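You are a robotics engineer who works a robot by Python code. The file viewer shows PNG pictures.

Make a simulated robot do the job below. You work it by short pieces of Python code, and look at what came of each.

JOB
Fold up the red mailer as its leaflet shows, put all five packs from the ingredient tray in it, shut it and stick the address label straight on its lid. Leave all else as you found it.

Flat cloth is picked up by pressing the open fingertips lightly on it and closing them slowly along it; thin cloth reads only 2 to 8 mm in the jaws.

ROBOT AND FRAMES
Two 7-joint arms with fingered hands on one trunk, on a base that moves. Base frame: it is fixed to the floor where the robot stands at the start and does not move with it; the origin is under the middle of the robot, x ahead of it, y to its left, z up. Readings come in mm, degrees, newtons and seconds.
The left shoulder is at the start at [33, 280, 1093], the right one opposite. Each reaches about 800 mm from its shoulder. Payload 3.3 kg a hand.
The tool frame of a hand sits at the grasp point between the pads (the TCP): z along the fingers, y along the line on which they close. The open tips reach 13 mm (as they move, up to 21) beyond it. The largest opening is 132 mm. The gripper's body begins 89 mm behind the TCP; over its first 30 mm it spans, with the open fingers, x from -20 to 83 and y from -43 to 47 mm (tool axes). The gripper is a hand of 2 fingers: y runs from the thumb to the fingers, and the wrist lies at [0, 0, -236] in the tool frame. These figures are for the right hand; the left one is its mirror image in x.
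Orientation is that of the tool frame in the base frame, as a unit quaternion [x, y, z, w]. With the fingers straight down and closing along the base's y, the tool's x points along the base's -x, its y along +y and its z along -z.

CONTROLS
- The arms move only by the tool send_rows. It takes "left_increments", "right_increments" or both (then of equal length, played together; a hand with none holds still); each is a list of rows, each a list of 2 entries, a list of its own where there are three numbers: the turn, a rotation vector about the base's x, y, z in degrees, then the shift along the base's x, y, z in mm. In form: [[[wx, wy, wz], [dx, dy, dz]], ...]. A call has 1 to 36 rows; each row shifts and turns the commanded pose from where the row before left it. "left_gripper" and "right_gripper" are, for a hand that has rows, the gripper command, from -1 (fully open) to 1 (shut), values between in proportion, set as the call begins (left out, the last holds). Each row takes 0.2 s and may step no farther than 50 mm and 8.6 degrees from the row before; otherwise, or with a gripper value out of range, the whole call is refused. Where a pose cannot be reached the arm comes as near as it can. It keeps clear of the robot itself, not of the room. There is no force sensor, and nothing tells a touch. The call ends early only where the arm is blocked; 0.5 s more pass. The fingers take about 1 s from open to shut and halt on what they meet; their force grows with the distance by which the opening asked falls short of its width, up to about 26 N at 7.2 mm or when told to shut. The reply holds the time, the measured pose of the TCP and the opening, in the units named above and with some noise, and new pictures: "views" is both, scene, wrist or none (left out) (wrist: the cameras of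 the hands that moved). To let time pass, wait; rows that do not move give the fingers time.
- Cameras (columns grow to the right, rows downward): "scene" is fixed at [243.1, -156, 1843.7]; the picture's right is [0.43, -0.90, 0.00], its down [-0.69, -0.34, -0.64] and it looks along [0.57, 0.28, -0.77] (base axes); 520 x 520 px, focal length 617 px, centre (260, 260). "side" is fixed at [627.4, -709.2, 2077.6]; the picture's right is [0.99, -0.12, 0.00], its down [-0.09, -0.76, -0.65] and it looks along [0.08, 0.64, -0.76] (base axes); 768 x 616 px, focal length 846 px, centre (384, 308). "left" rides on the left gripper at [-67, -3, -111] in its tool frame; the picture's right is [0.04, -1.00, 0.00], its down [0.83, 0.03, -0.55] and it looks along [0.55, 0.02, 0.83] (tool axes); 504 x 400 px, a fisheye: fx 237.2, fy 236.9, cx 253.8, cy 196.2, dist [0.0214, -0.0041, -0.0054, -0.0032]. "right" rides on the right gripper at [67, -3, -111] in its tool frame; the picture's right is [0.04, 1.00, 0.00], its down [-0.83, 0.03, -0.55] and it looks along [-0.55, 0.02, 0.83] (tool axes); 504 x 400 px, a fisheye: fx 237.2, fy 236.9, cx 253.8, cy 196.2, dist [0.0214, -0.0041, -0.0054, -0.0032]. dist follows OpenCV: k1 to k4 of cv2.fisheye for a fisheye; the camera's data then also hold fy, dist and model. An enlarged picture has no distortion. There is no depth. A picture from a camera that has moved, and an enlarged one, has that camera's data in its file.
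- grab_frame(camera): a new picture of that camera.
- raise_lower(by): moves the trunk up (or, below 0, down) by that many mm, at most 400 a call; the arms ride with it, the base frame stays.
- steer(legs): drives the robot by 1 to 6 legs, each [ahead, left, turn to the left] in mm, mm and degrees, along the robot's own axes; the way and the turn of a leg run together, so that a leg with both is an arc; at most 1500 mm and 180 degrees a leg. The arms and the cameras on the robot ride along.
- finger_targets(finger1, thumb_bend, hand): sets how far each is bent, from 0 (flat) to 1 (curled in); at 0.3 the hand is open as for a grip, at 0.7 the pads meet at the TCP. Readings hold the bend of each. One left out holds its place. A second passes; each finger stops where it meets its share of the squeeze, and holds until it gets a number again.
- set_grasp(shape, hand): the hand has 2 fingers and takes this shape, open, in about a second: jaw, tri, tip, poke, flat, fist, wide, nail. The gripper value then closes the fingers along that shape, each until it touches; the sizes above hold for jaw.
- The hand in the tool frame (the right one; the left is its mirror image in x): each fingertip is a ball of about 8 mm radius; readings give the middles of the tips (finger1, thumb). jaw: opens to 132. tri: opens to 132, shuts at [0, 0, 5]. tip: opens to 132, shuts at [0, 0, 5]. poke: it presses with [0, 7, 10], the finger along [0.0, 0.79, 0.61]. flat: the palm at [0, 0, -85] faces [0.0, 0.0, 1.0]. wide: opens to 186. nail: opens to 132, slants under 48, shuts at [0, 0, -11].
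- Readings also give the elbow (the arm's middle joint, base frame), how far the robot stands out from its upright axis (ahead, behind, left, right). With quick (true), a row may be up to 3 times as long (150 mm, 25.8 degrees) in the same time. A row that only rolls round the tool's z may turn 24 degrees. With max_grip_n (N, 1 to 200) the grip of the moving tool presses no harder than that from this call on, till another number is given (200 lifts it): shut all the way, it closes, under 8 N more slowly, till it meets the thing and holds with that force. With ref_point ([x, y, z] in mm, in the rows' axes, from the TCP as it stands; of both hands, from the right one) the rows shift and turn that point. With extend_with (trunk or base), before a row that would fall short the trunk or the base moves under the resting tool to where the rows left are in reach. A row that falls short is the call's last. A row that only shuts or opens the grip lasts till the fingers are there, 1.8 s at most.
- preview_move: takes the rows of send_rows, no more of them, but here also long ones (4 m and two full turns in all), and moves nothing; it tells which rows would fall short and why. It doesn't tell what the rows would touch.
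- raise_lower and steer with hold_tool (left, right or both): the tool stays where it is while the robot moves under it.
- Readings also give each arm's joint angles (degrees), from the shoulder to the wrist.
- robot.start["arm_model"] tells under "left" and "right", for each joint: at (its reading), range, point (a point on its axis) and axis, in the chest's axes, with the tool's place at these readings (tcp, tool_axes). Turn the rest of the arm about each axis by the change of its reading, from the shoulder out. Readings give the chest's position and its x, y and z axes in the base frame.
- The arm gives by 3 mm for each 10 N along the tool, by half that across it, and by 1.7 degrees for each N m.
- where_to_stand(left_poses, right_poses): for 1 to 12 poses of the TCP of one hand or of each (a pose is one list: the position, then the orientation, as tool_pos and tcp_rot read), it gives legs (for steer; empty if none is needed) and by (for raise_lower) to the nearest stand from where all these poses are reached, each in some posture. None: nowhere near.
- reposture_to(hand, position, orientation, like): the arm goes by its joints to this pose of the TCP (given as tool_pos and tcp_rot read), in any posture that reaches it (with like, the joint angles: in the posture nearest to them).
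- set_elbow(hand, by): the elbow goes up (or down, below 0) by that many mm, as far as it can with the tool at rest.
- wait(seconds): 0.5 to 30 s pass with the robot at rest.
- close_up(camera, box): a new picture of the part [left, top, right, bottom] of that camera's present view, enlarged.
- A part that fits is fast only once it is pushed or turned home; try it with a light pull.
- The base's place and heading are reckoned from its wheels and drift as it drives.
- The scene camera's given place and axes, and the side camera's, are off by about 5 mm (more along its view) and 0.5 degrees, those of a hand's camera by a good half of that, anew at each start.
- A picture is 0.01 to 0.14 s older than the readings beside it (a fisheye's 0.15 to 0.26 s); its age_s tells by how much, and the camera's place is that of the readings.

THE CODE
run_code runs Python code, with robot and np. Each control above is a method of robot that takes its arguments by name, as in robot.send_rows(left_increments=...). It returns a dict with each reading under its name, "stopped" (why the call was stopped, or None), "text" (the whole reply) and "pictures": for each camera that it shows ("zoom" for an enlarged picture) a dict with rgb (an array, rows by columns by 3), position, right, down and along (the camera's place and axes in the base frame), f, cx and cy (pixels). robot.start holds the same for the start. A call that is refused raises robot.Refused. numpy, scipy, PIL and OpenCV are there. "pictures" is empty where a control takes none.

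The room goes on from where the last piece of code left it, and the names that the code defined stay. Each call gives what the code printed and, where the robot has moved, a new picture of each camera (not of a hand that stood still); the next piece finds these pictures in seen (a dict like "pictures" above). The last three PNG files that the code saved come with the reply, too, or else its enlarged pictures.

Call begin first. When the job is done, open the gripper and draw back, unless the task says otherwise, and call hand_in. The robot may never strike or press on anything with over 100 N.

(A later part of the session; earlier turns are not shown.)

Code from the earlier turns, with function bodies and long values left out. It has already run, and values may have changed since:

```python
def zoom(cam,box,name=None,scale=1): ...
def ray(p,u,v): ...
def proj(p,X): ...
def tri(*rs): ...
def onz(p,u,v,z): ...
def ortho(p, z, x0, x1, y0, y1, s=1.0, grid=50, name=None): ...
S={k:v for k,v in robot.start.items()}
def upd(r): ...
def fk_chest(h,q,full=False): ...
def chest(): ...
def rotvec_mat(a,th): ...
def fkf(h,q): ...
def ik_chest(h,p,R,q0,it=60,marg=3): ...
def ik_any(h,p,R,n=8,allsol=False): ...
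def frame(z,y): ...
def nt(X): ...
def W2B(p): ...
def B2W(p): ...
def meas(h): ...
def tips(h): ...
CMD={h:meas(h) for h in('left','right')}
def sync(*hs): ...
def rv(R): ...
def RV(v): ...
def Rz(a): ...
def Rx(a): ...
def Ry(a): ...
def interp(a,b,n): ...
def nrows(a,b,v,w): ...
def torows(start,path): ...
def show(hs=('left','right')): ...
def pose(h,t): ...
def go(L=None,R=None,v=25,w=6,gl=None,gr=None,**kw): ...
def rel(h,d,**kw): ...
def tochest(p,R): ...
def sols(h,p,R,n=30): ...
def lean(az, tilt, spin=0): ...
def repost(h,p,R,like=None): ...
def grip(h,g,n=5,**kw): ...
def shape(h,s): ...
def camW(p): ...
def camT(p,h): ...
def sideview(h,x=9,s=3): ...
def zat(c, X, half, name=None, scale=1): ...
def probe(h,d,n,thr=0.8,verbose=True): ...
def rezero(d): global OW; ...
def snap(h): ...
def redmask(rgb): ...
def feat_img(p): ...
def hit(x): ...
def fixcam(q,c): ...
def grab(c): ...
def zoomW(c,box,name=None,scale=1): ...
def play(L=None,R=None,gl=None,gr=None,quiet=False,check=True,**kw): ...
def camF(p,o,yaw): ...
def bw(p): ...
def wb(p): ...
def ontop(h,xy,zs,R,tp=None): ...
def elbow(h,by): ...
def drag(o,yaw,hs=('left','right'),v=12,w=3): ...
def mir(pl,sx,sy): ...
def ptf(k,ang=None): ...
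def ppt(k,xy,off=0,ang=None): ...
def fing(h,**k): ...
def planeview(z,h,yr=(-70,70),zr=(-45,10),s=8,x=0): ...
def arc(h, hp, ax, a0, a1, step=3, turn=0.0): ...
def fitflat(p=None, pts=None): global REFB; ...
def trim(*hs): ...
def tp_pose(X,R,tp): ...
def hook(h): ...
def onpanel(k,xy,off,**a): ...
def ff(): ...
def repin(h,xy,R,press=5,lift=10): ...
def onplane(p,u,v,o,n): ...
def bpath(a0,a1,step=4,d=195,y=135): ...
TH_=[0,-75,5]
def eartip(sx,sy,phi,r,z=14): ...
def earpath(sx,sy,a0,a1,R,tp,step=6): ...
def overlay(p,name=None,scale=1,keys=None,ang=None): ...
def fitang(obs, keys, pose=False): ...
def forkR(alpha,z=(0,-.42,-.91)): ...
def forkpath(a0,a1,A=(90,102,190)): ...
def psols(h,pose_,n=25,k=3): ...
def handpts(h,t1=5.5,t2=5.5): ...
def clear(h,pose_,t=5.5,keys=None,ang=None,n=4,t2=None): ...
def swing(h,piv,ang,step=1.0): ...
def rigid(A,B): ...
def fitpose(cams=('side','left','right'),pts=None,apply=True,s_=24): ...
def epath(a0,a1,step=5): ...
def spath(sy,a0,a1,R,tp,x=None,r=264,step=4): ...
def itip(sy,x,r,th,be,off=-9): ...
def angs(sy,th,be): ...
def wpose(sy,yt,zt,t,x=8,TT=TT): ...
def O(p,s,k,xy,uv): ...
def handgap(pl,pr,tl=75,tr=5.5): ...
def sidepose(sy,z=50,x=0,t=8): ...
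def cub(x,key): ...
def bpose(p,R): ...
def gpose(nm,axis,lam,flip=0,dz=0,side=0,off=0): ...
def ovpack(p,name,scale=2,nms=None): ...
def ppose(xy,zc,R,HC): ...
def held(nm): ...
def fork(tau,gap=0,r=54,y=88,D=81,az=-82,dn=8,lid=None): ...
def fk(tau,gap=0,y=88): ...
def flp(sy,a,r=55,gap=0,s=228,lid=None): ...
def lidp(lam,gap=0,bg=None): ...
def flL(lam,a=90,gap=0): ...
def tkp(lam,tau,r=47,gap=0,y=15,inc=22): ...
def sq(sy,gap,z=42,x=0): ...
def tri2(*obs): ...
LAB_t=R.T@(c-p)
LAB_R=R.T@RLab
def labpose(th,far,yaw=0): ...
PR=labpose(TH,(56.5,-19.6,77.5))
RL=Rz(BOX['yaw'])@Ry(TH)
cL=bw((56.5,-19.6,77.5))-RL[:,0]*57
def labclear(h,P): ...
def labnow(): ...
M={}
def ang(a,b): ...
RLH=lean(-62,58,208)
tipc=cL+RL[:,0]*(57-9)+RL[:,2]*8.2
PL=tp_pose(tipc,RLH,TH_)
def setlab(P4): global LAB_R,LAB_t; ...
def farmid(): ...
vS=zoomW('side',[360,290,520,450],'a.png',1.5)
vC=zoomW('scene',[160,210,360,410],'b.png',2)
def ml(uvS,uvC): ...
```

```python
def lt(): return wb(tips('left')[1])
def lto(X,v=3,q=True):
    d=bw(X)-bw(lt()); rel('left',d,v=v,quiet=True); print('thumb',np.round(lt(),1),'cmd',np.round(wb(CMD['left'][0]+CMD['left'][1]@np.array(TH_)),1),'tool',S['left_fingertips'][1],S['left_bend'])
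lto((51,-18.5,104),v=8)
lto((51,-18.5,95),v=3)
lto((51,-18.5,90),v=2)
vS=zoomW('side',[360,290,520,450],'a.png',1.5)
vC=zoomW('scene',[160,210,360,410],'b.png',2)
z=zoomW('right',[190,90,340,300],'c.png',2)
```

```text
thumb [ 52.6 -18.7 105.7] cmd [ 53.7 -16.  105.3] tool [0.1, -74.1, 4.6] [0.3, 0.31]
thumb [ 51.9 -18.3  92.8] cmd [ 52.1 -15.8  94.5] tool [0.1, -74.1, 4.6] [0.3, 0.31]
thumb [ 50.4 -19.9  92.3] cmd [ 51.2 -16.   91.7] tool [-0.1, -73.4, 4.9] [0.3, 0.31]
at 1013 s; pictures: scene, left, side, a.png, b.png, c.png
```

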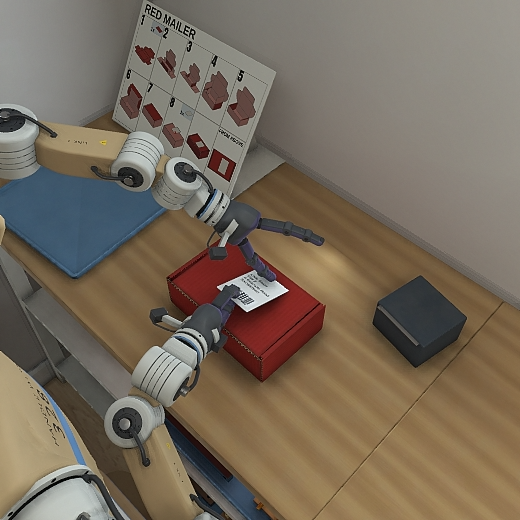

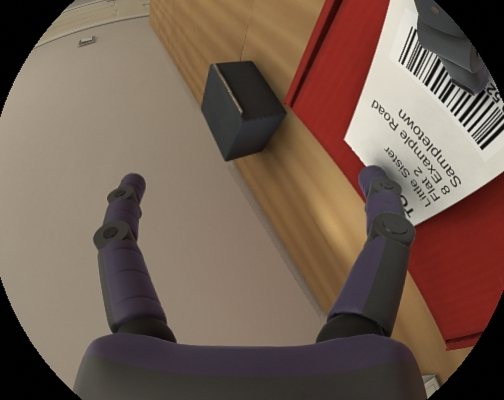

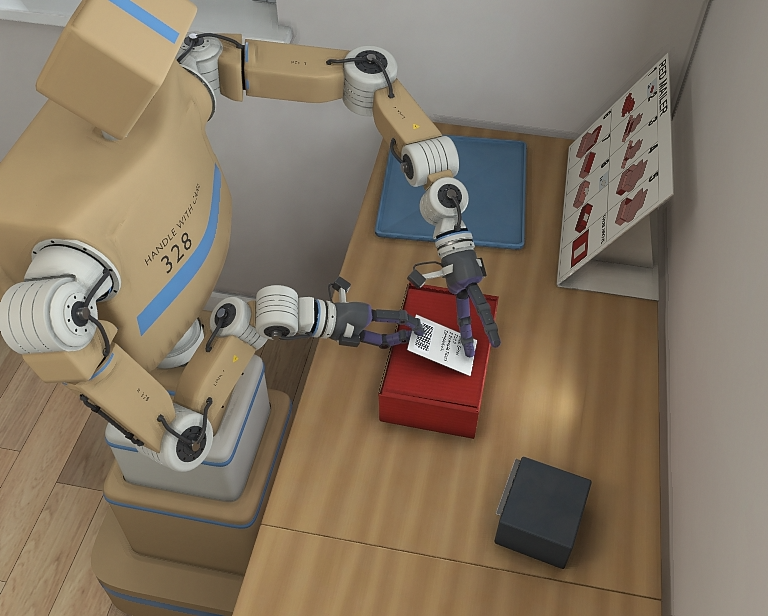

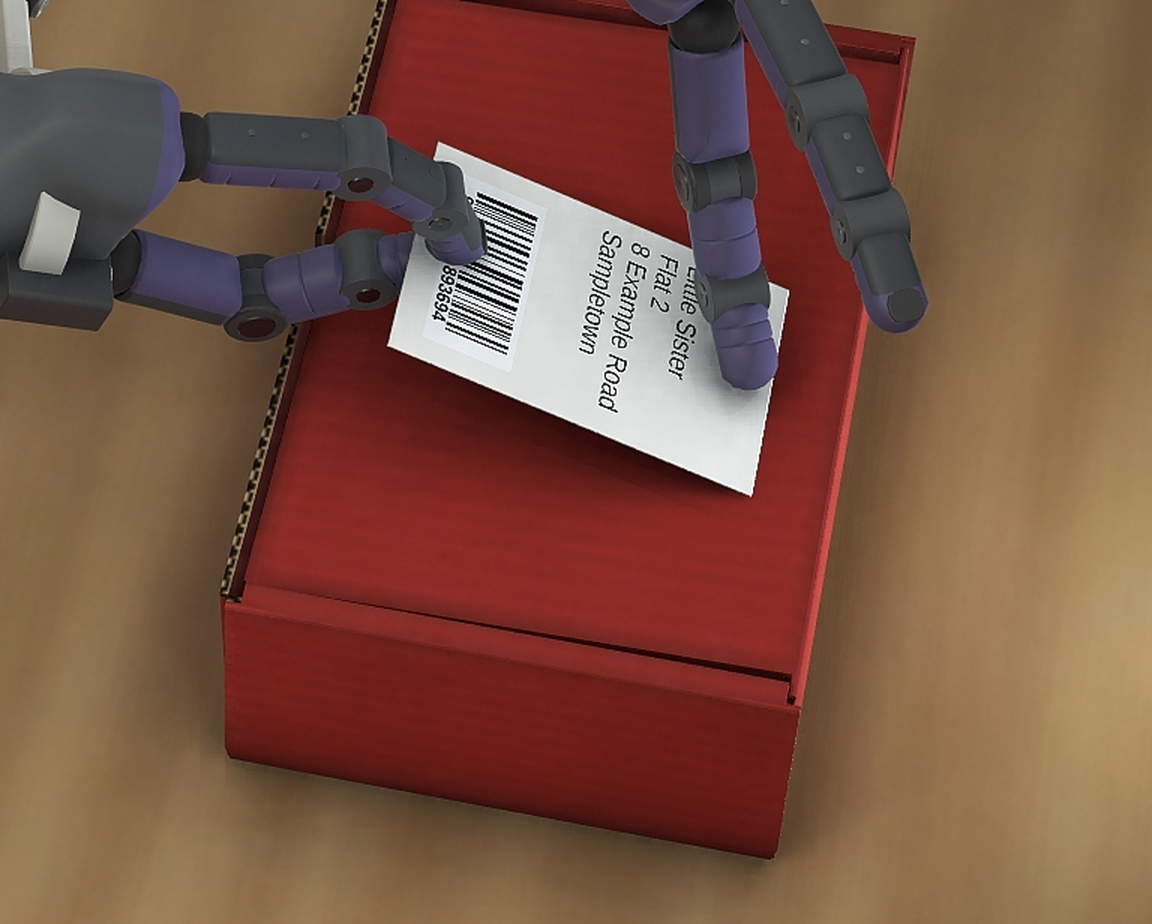

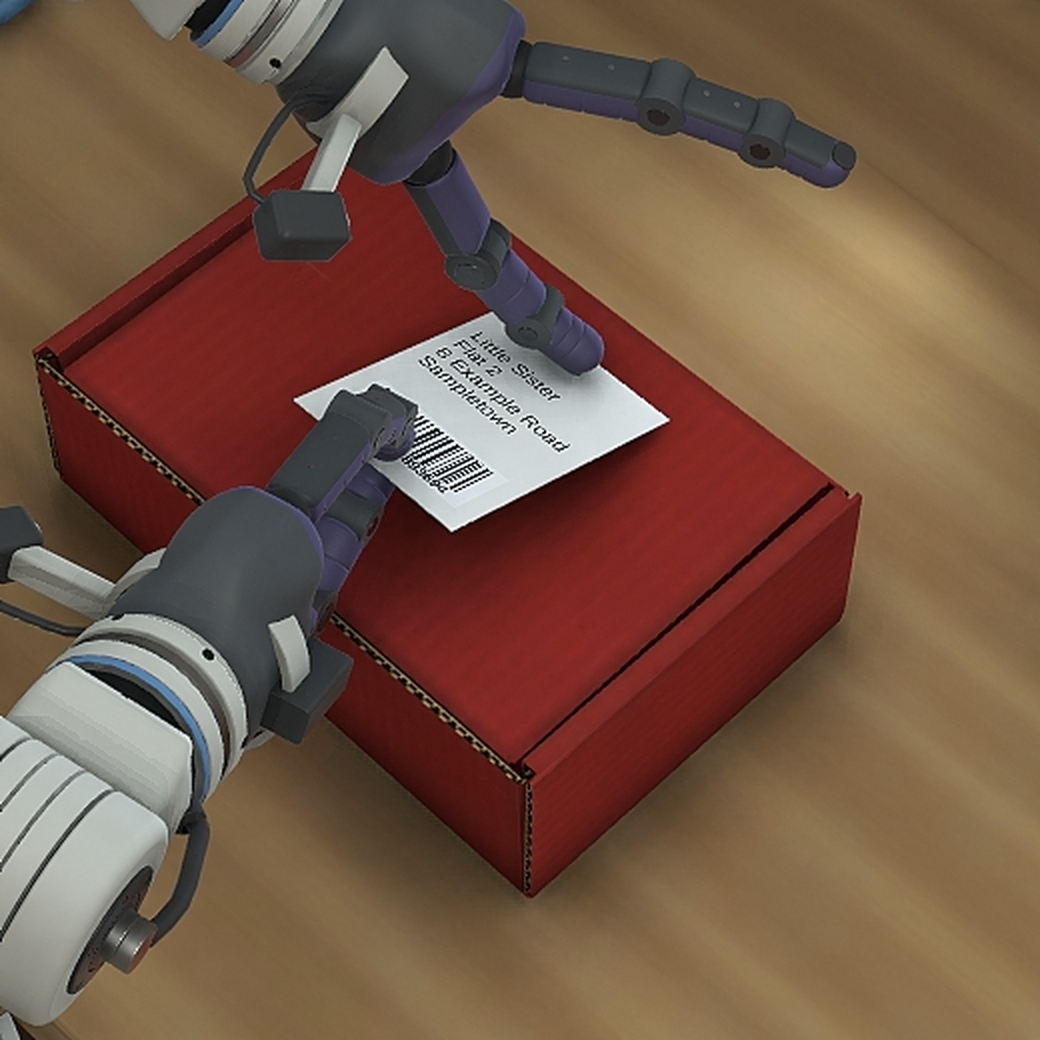

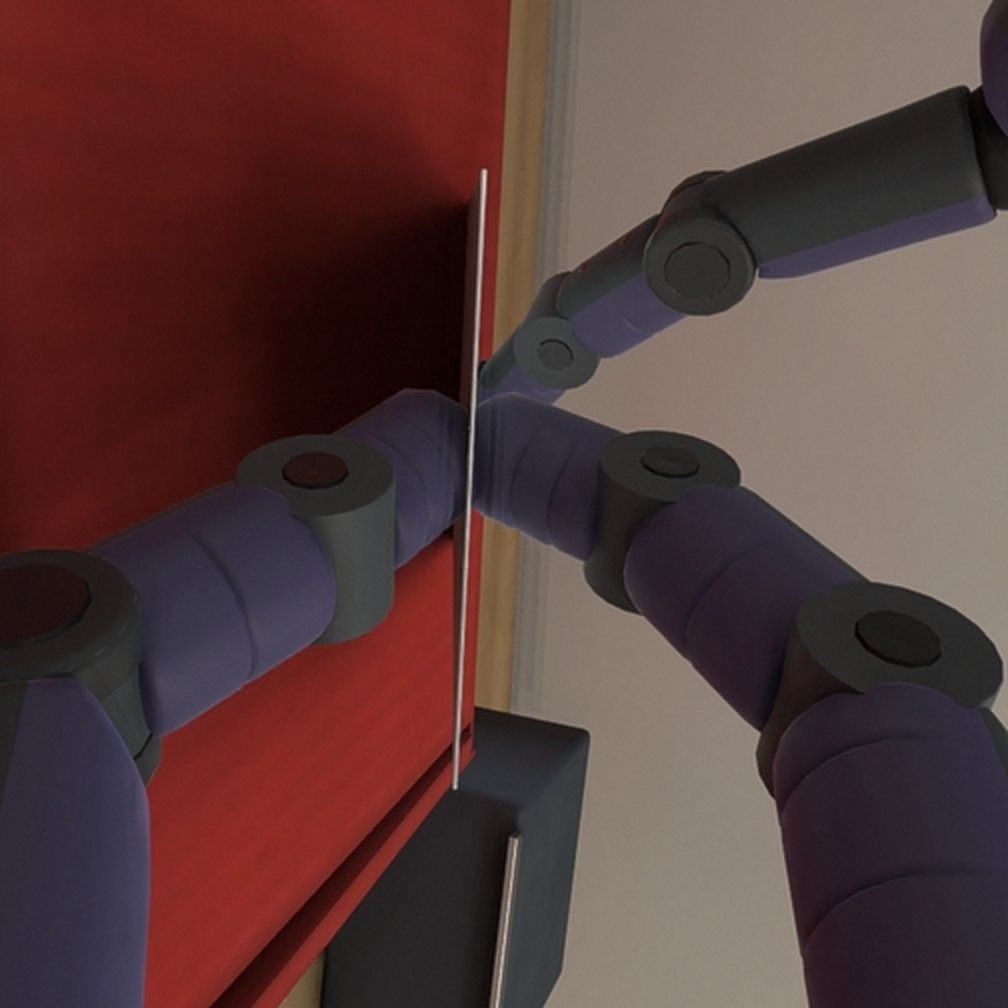

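```python
rel('left',(0,0,-1.5),v=1.5,quiet=True); print(lt(),S['left_fingertips'][1])
print(S['right_bend'],S['right_fingertips'])
r=upd(robot.finger_targets(finger1=0.55,hand='right'))
print(S['right_bend'],S['right_fingertips'],wb(tips('right')))
vS=zoomW('side',[360,290,520,450],'a.png',1.5)
vC=zoomW('scene',[160,210,360,410],'b.png',2)
z=zoomW('right',[190,90,340,300],'c.png',2)
```

```text
[ 50.5 -20.9  92.1] [-0.5, -73.6, 5.4]
[0.71, 0.72] [[0.1, 5.3, 5.0], [0.4, -4.7, 2.5]]
[0.55, 0.7] [[0.0, 31.8, 5.7], [0.2, -5.7, 4.3]] [[-24.7 -14.4 144.9]
 [-40.2 -14.7 110.7]]
at 1014 s; pictures: scene, right, side, a.png, b.png, c.png
```

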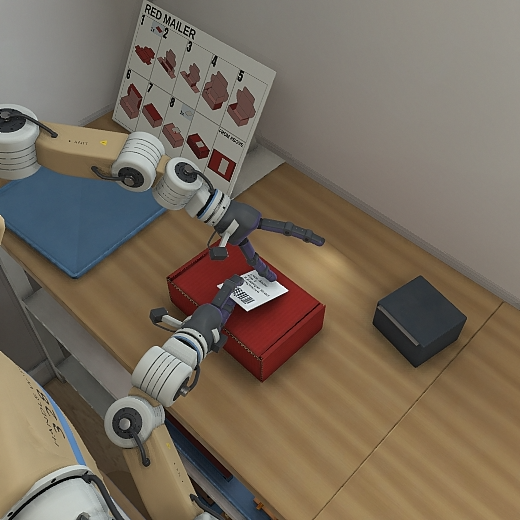

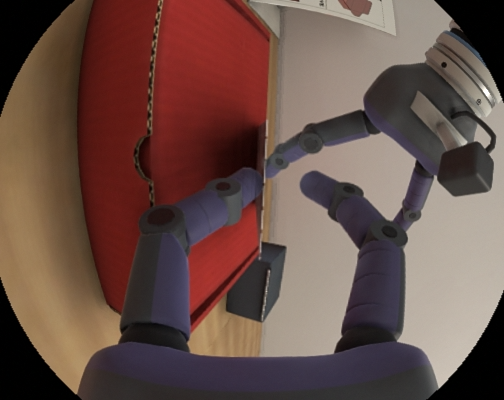

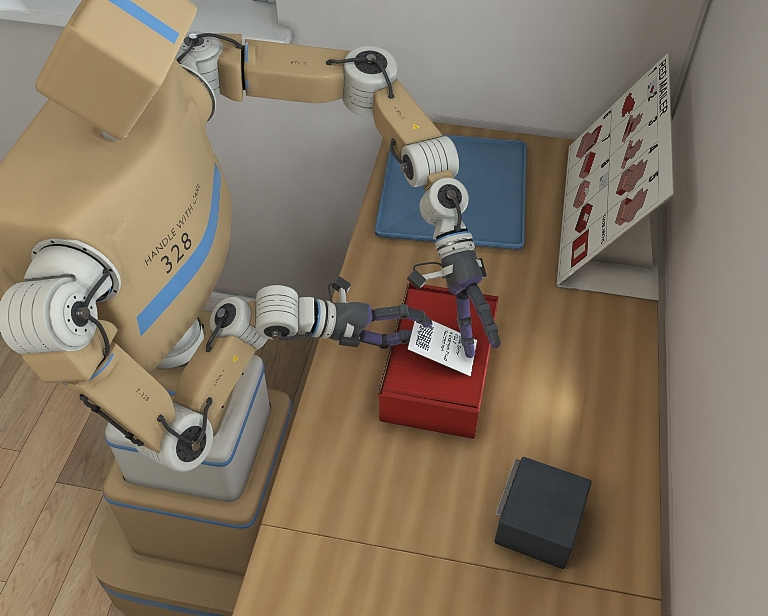

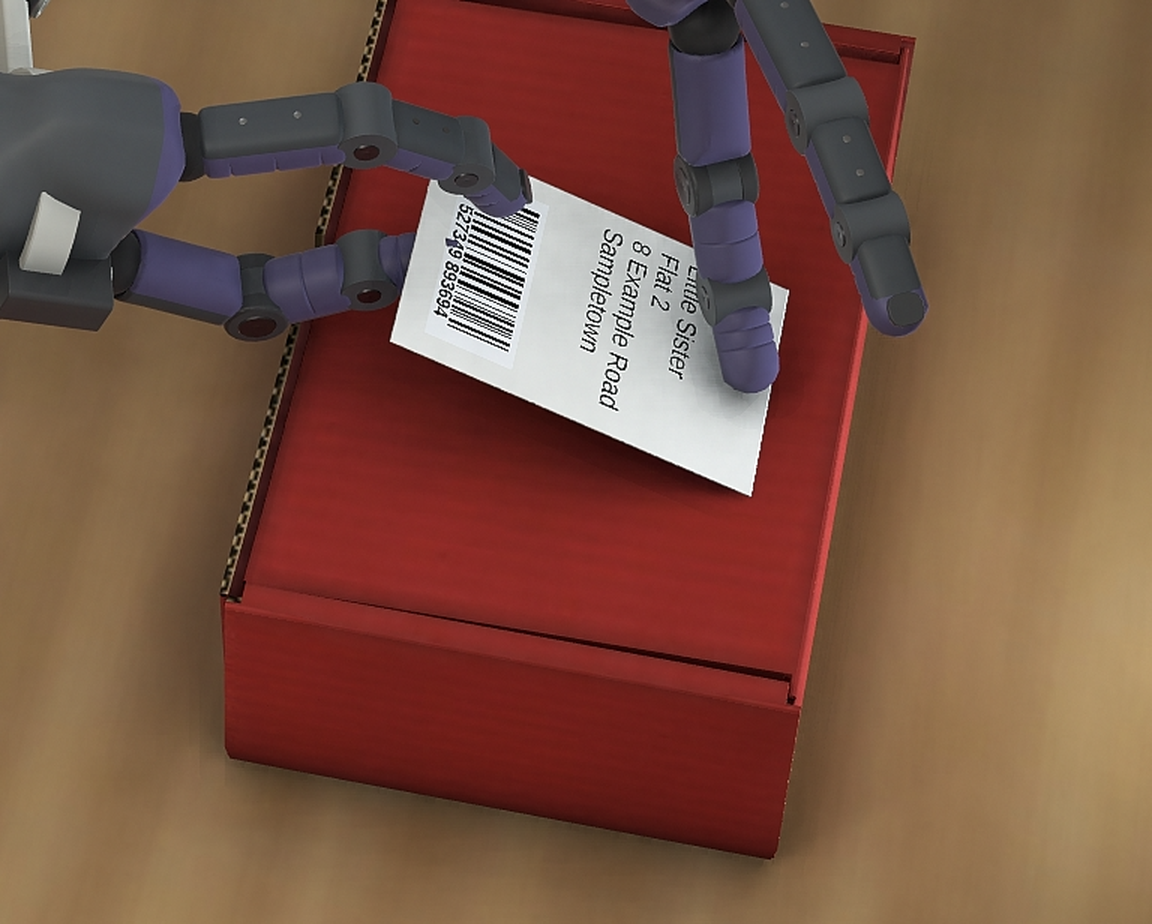

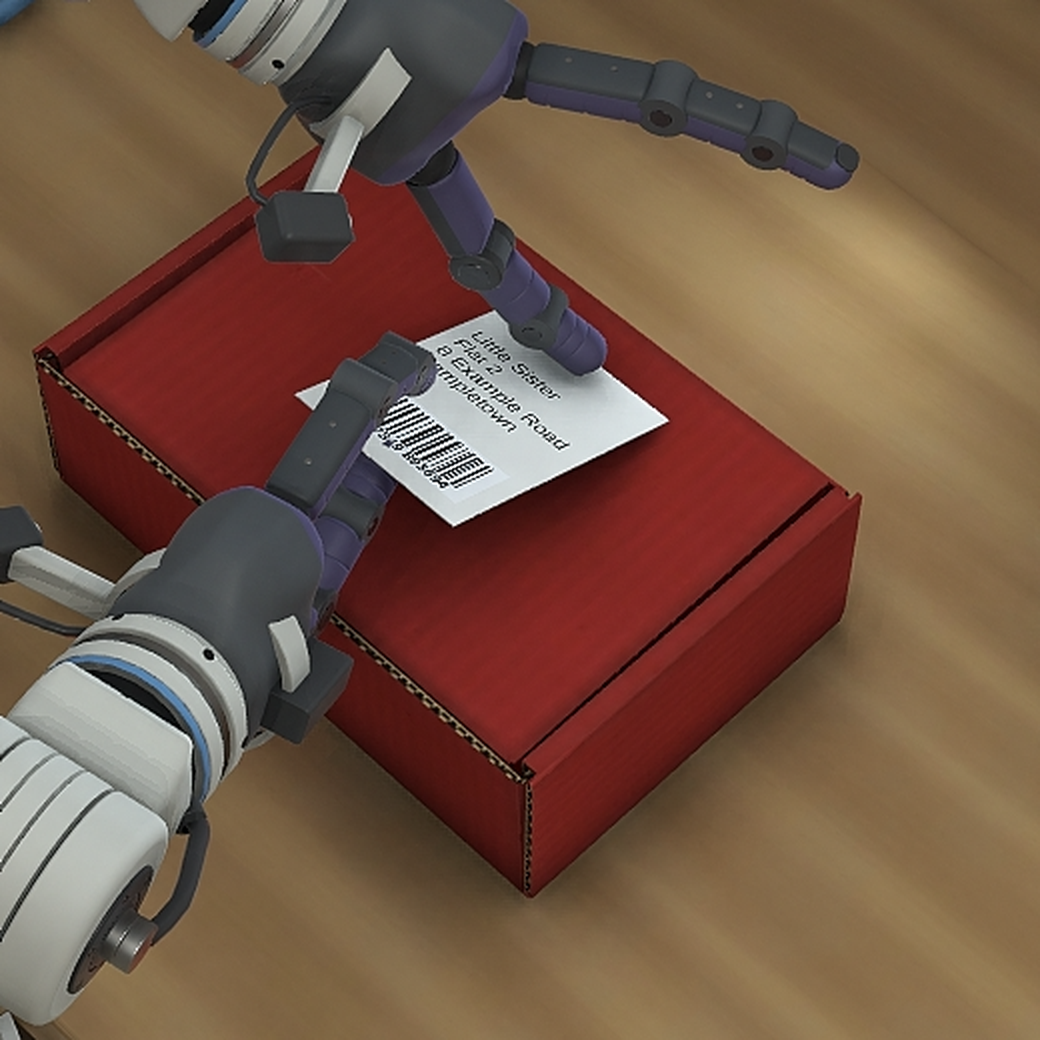

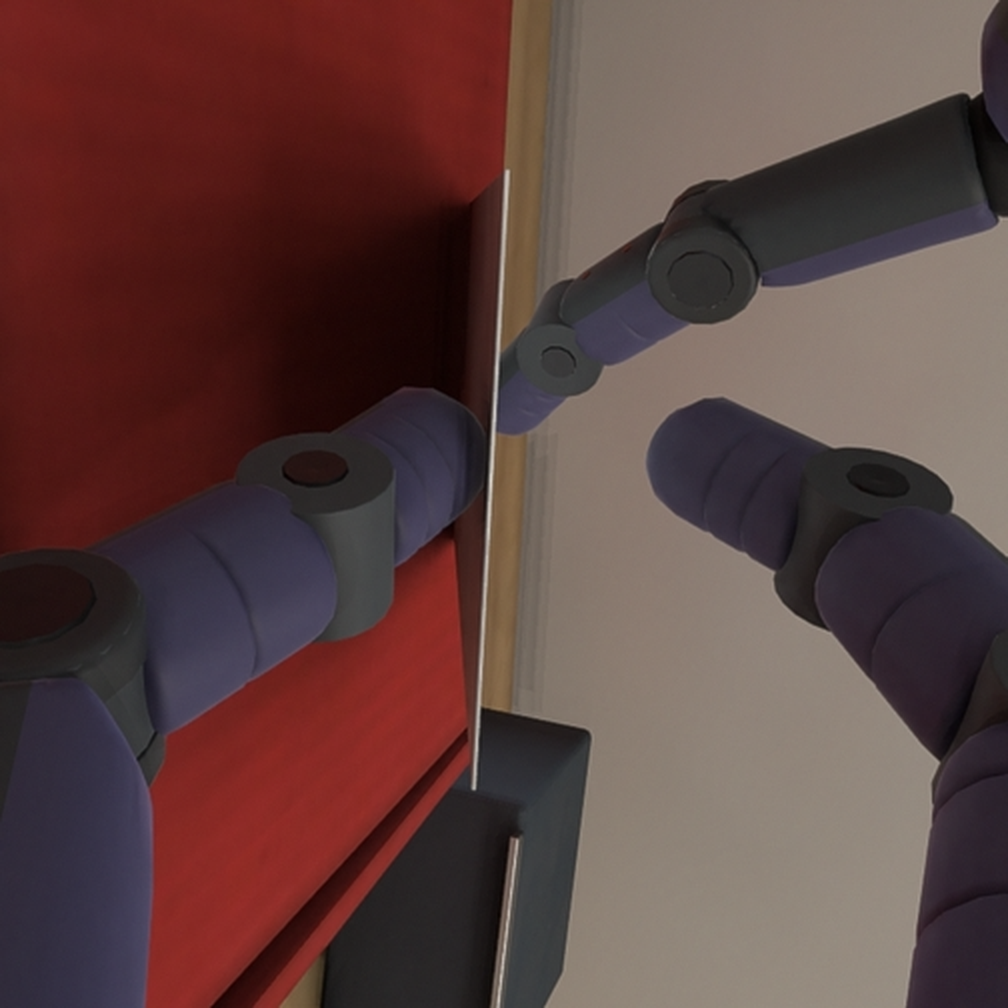

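```python
rel('right',(-11,0,-1),v=1.5)
print(wb(tips('right')),lt(),S['left_fingertips'][1])
vS=zoomW('side',[360,290,520,450],'a.png',1.5)
vC=zoomW('scene',[160,210,360,410],'b.png',2)
```

```text
right p [173.   -1.3 115.5] err [ 1.3 -1.1  1. ] rot [0.  0.1 0.2] w 23.0 tips [190.1   0.4 142.9 174.6   0.2 108.7] q [ 19   2 -69 113  64 -51  -9]
[[-36.8 -14.7 142.9]
 [-52.2 -15.  108.7]] [ 50.8 -20.   91.9] [0.2, -75.2, 3.7]
at 1016 s; pictures: scene, right, side, a.png, b.png
```

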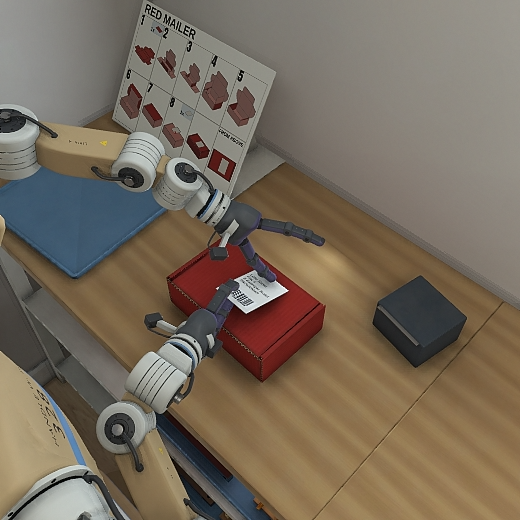

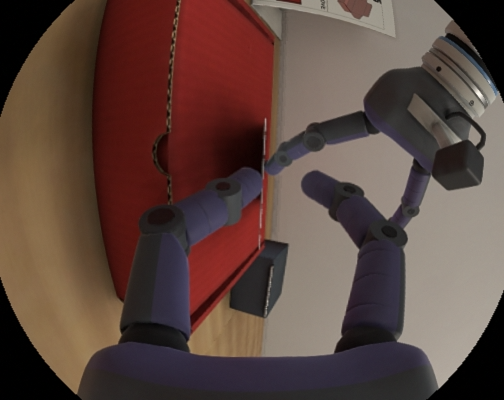

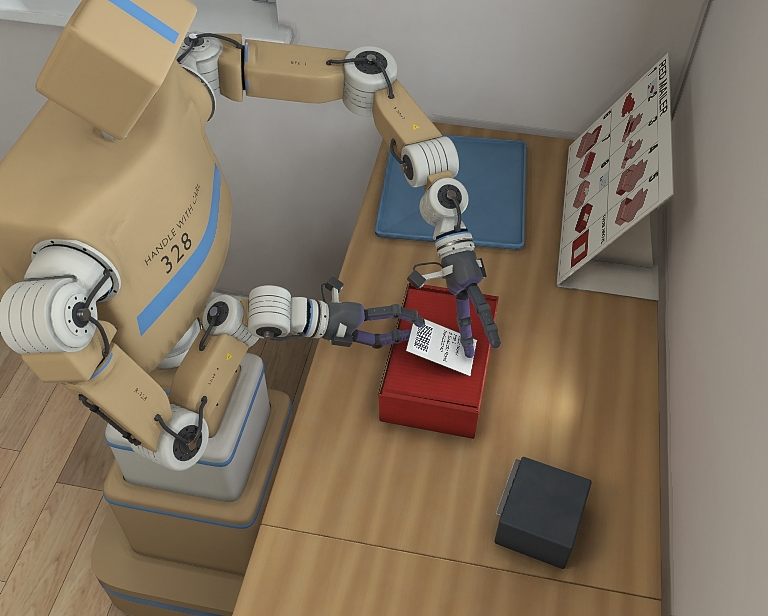

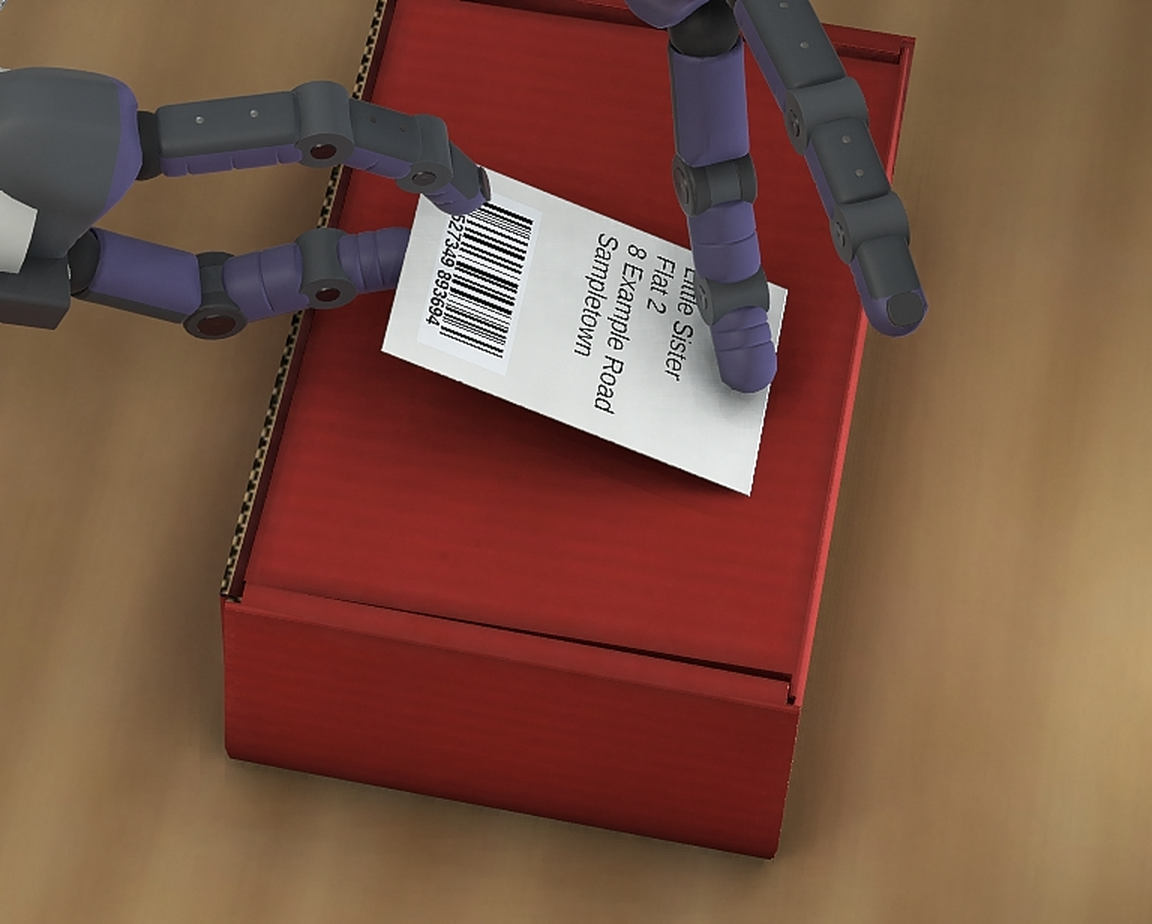

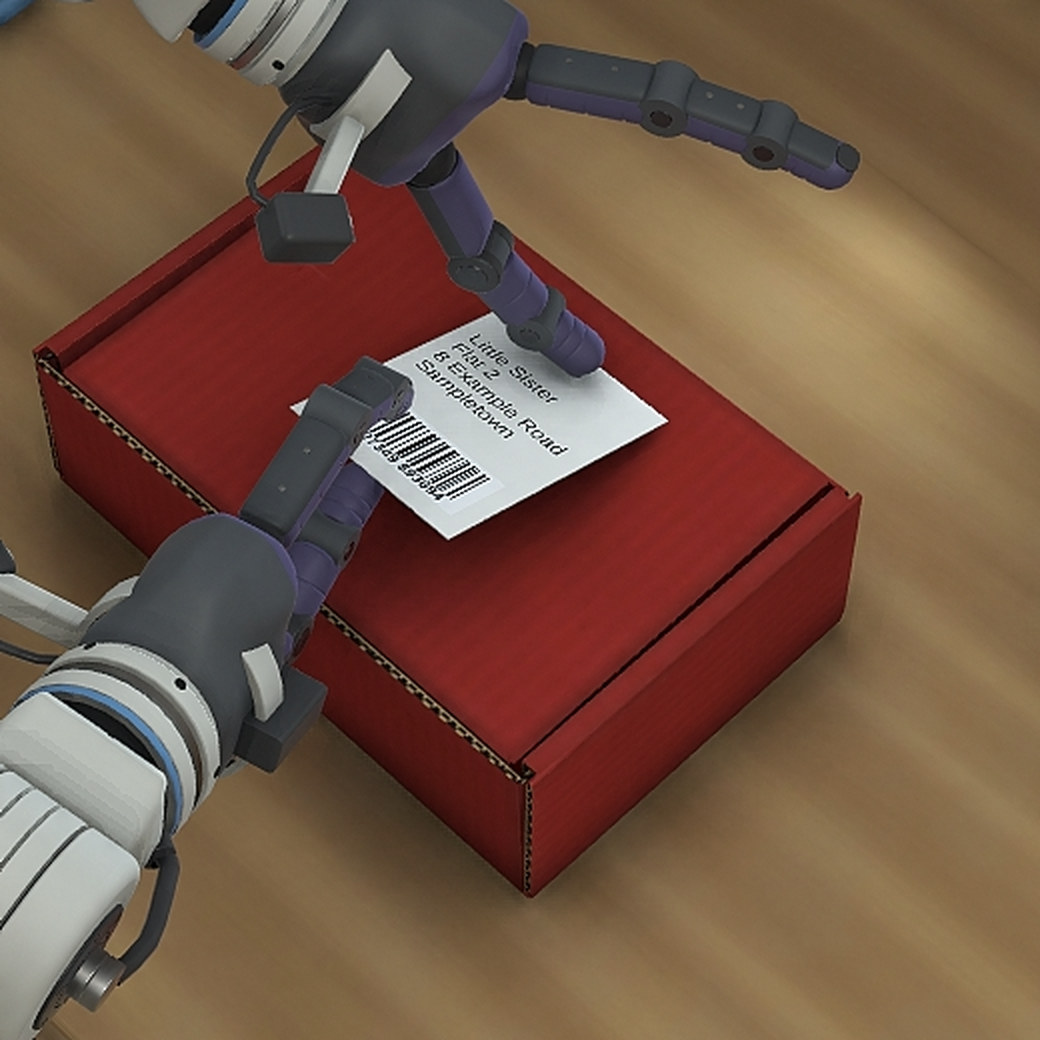

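```python
go(L=CMD['left'][0]+np.array([0,0,-2.]),R=CMD['right'][0]+np.array([-18,0,-4.]),v=1.5)
print(wb(tips('right')),lt(),S['left_fingertips'][1])
vS=zoomW('side',[360,290,520,450],'a.png',1.5)
vC=zoomW('scene',[160,210,360,410],'b.png',2)
```

```text
left p [292.5 -36.  154.7] err [-2.2 -2.8  0.2] rot [0.1 0.4 0.3] w 131.5 tips [314.5 -75.4 214.2 274.8  -3.4  89.1] q [ 87  16 -98  72 -23   4  86]
right p [156.   -0.9 110.5] err [ 2.4 -0.7  0. ] rot [-0.  -0.2  0.2] w 22.5 tips [172.9   0.8 138.  158.3   0.  104.8] q [ 17   2 -71 114  67 -49 -12]
[[-53.9 -14.4 138. ]
 [-68.6 -15.3 104.8]] [ 48.  -17.6  89.1] [0.2, -75.2, 3.7]
at 1019 s; pictures: scene, right, left, side, a.png, b.png
```

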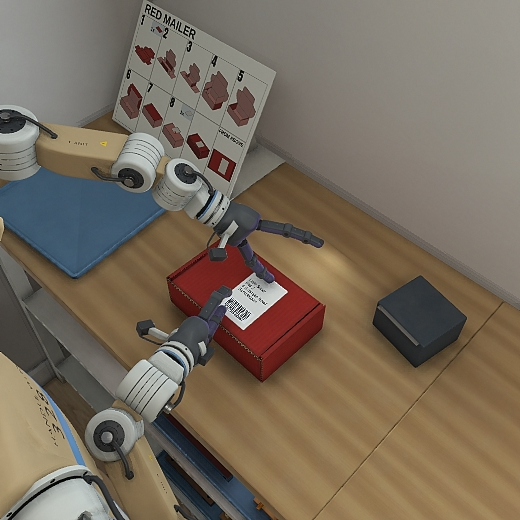

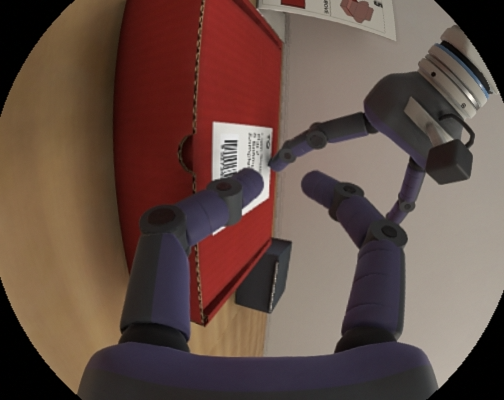

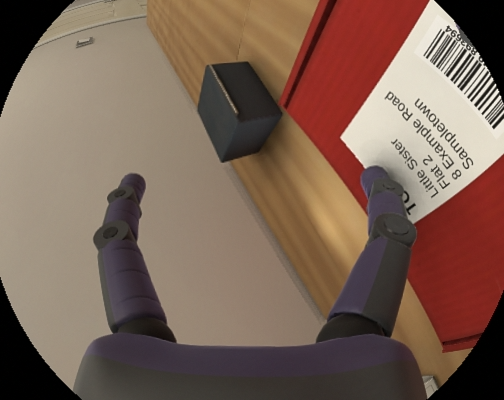

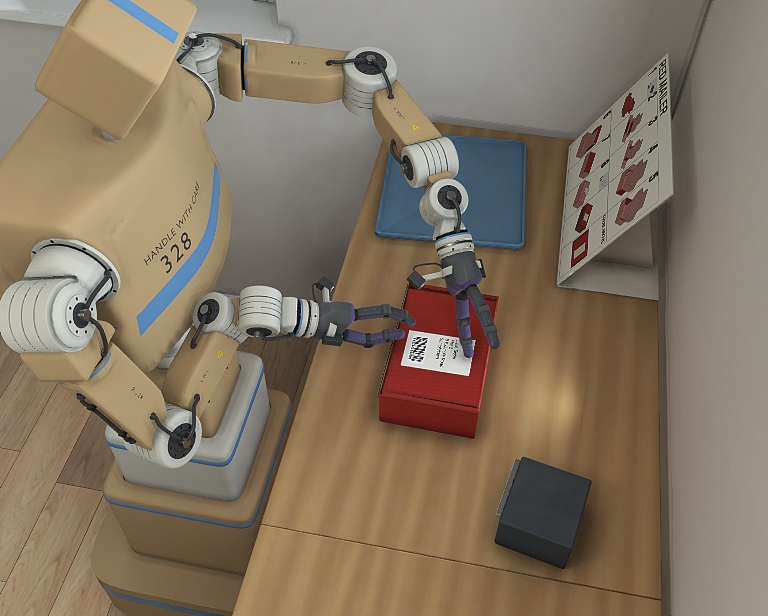

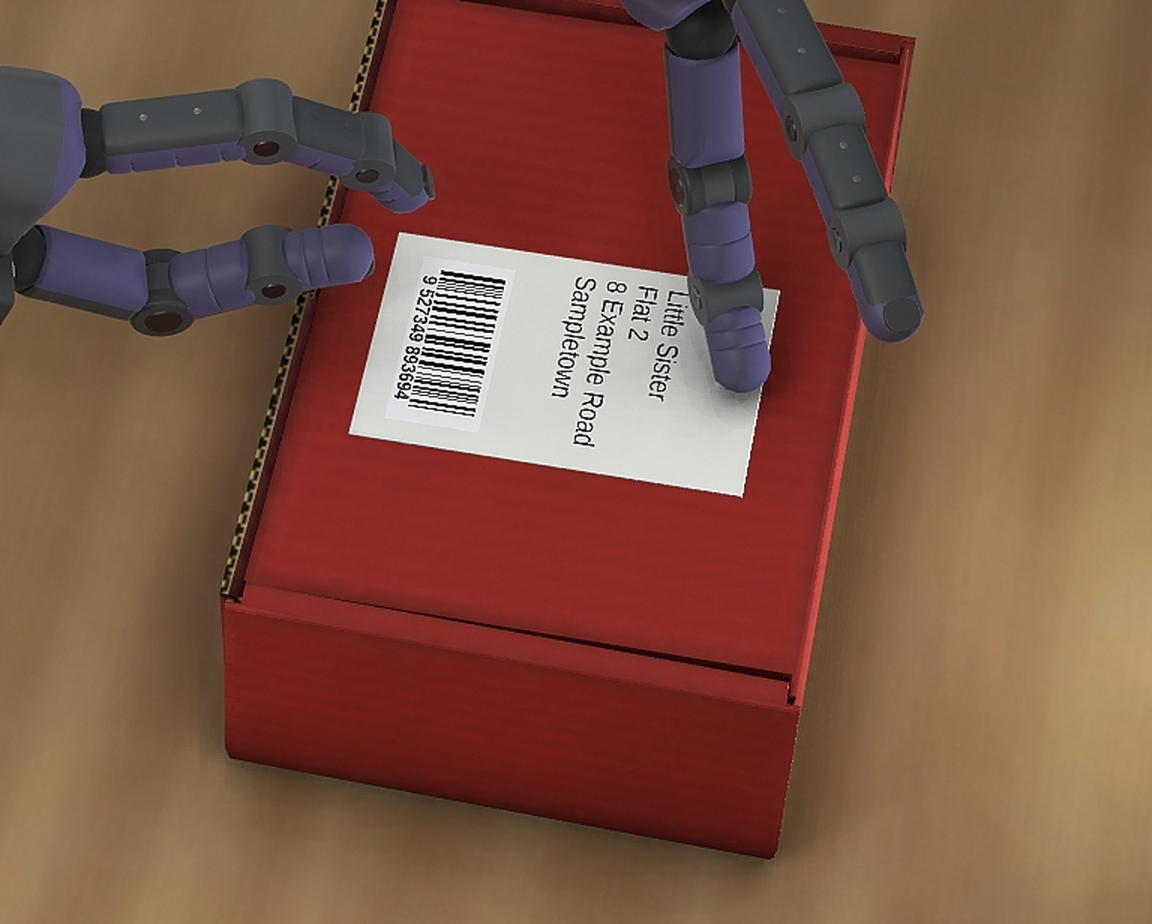

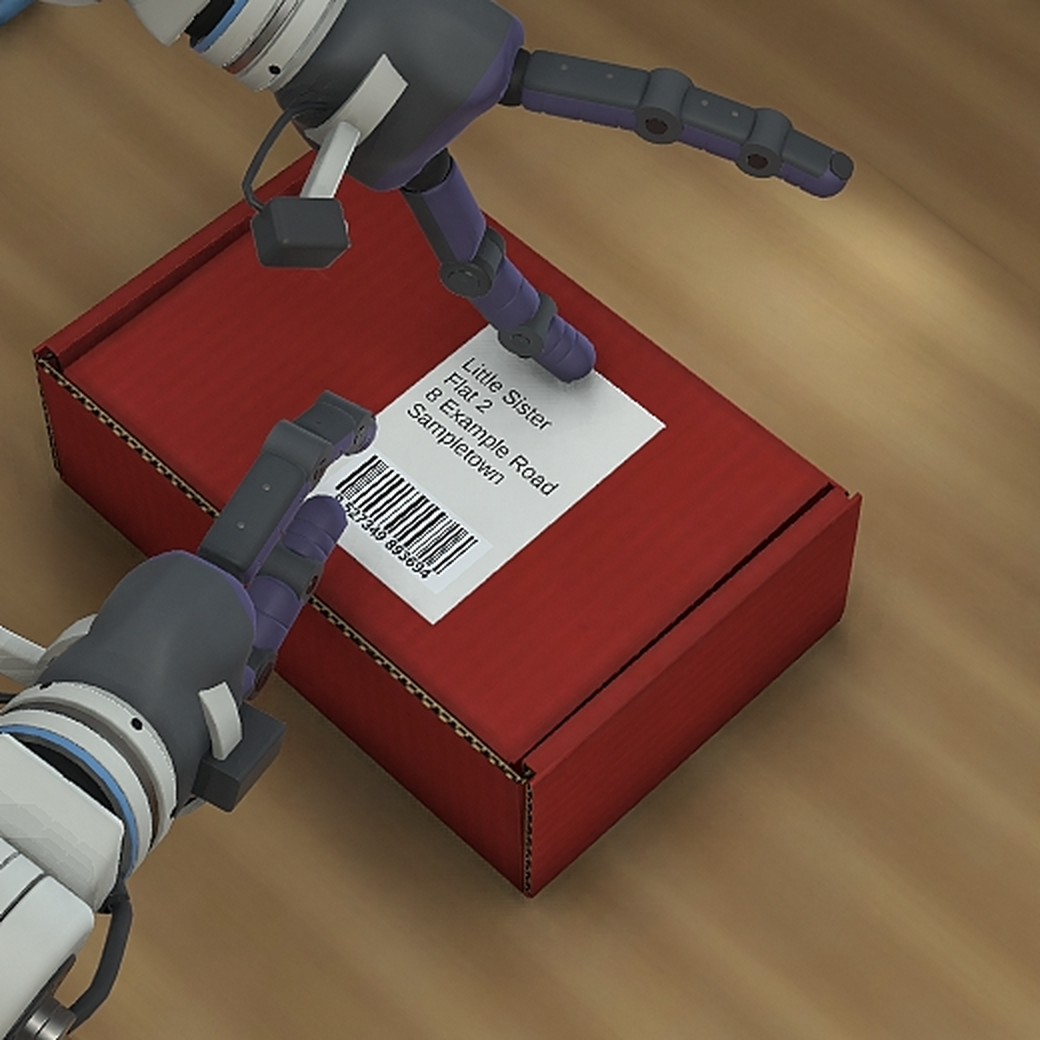

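```python
go(L=CMD['left'][0]+np.array([0,0,14.]),R=CMD['right'][0]+np.array([-5,0,45.]),v=10,quiet=True)
go(R=np.array([200,-190,190.]),v=25)
go(L=CMD['left'][0]+np.array([-10,60,25.]),v=15)
vS=zoomW('side',[360,290,520,450],'a.png',1.5)
vC=zoomW('scene',[160,210,360,410],'b.png',2)
```

```text
right hand would fall short: row 1, 2, 3, 4, 5 (row 1: the arm would meet the robot's body; short by 4.0 mm and 0.0 degrees; another posture of the arm reaches the last pose; with extend_with the robot looks for a place from which the rows are in reach)
left fingertips at the last pose, as now bent (base frame): [[891.0, 48.0, 1087.0], [877.0, 128.0, 962.0]]
right fingertips at the last pose, as now bent (base frame): [[775.0, 166.0, 1046.0], [760.0, 170.0, 1012.0]]
Traceback (most recent call last):
  File "code192", line 1, in <module>
    go(L=CMD['left'][0]+np.array([0,0,14.]),R=CMD['right'][0]+np.array([-5,0,45.]),v=10,quiet=True)
    ~~^^^^^^^^^^^^^^^^^^^^^^^^^^^^^^^^^^^^^^^^^^^^^^^^^^^^^^^^^^^^^^^^^^^^^^^^^^^^^^^^^^^^^^^^^^^^^
  File "code13", line 50, in go
    return play(interp(CMD['left'],T['left'],n) if 'left' in T else None,interp(CMD['right'],T['right'],n) if 'right' in T else None,gl,gr,**kw)
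  File "code23", line 22, in play
    if 'every row is in reach' not in pv: print(pv); raise RuntimeError('out of reach (not moved)')
                                                     ^^^^^^^^^^^^^^^^^^^^^^^^^^^^^^^^^^^^^^^^^^^^^^
RuntimeError: out of reach (not moved)
at 1019 s; pictures: scene, side
```

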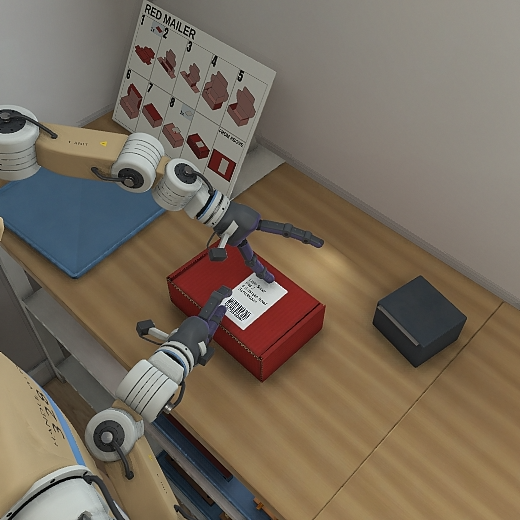

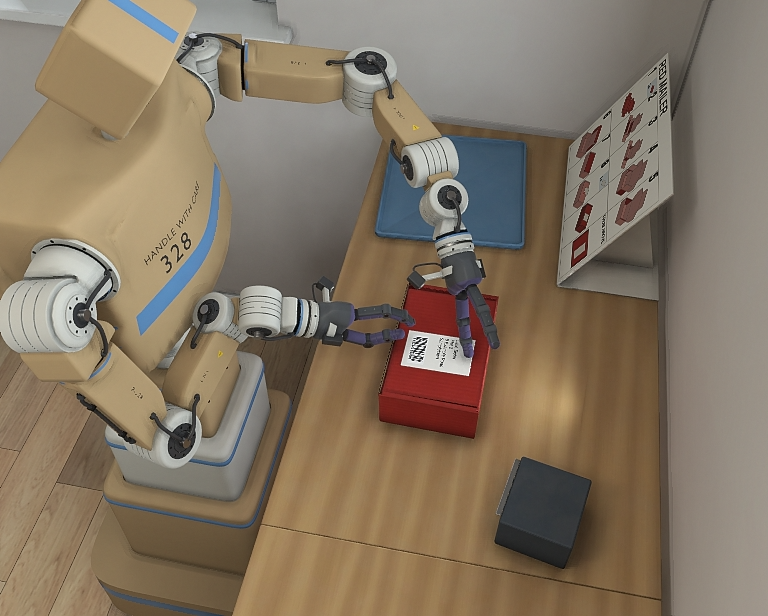

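```python
go(L=CMD['left'][0]+np.array([0,0,14.]),v=7,quiet=True)
go(R=CMD['right'][0]+np.array([25,-25,25.]),v=10,quiet=True)
go(R=np.array([240,-200,180.]),v=25)
go(L=CMD['left'][0]+np.array([-10,70,25.]),v=15)
vS=zoomW('side',[360,290,520,450],'a.png',1.5)
vC=zoomW('scene',[160,210,360,410],'b.png',2)
```

```text
right p [ 243.6 -203.7  179.3] err [ 3.6 -3.7 -0.7] rot [ 0.1 -0.   0.2] w 22.5 tips [ 260.7 -202.1  206.7  245.9 -202.8  173.5] q [ 26  42 -28 126 -29 -51  75]
left p [284.3  32.3 191. ] err [-0.4 -4.5 -2.5] rot [-0.1  0.2  0.5] w 132.1 tips [306.2  -6.9 250.7 267.2  63.9 124.9] q [ 91  29 -97  84 -26   7  87]
at 1026 s; pictures: scene, right, left, side, a.png, b.png
```

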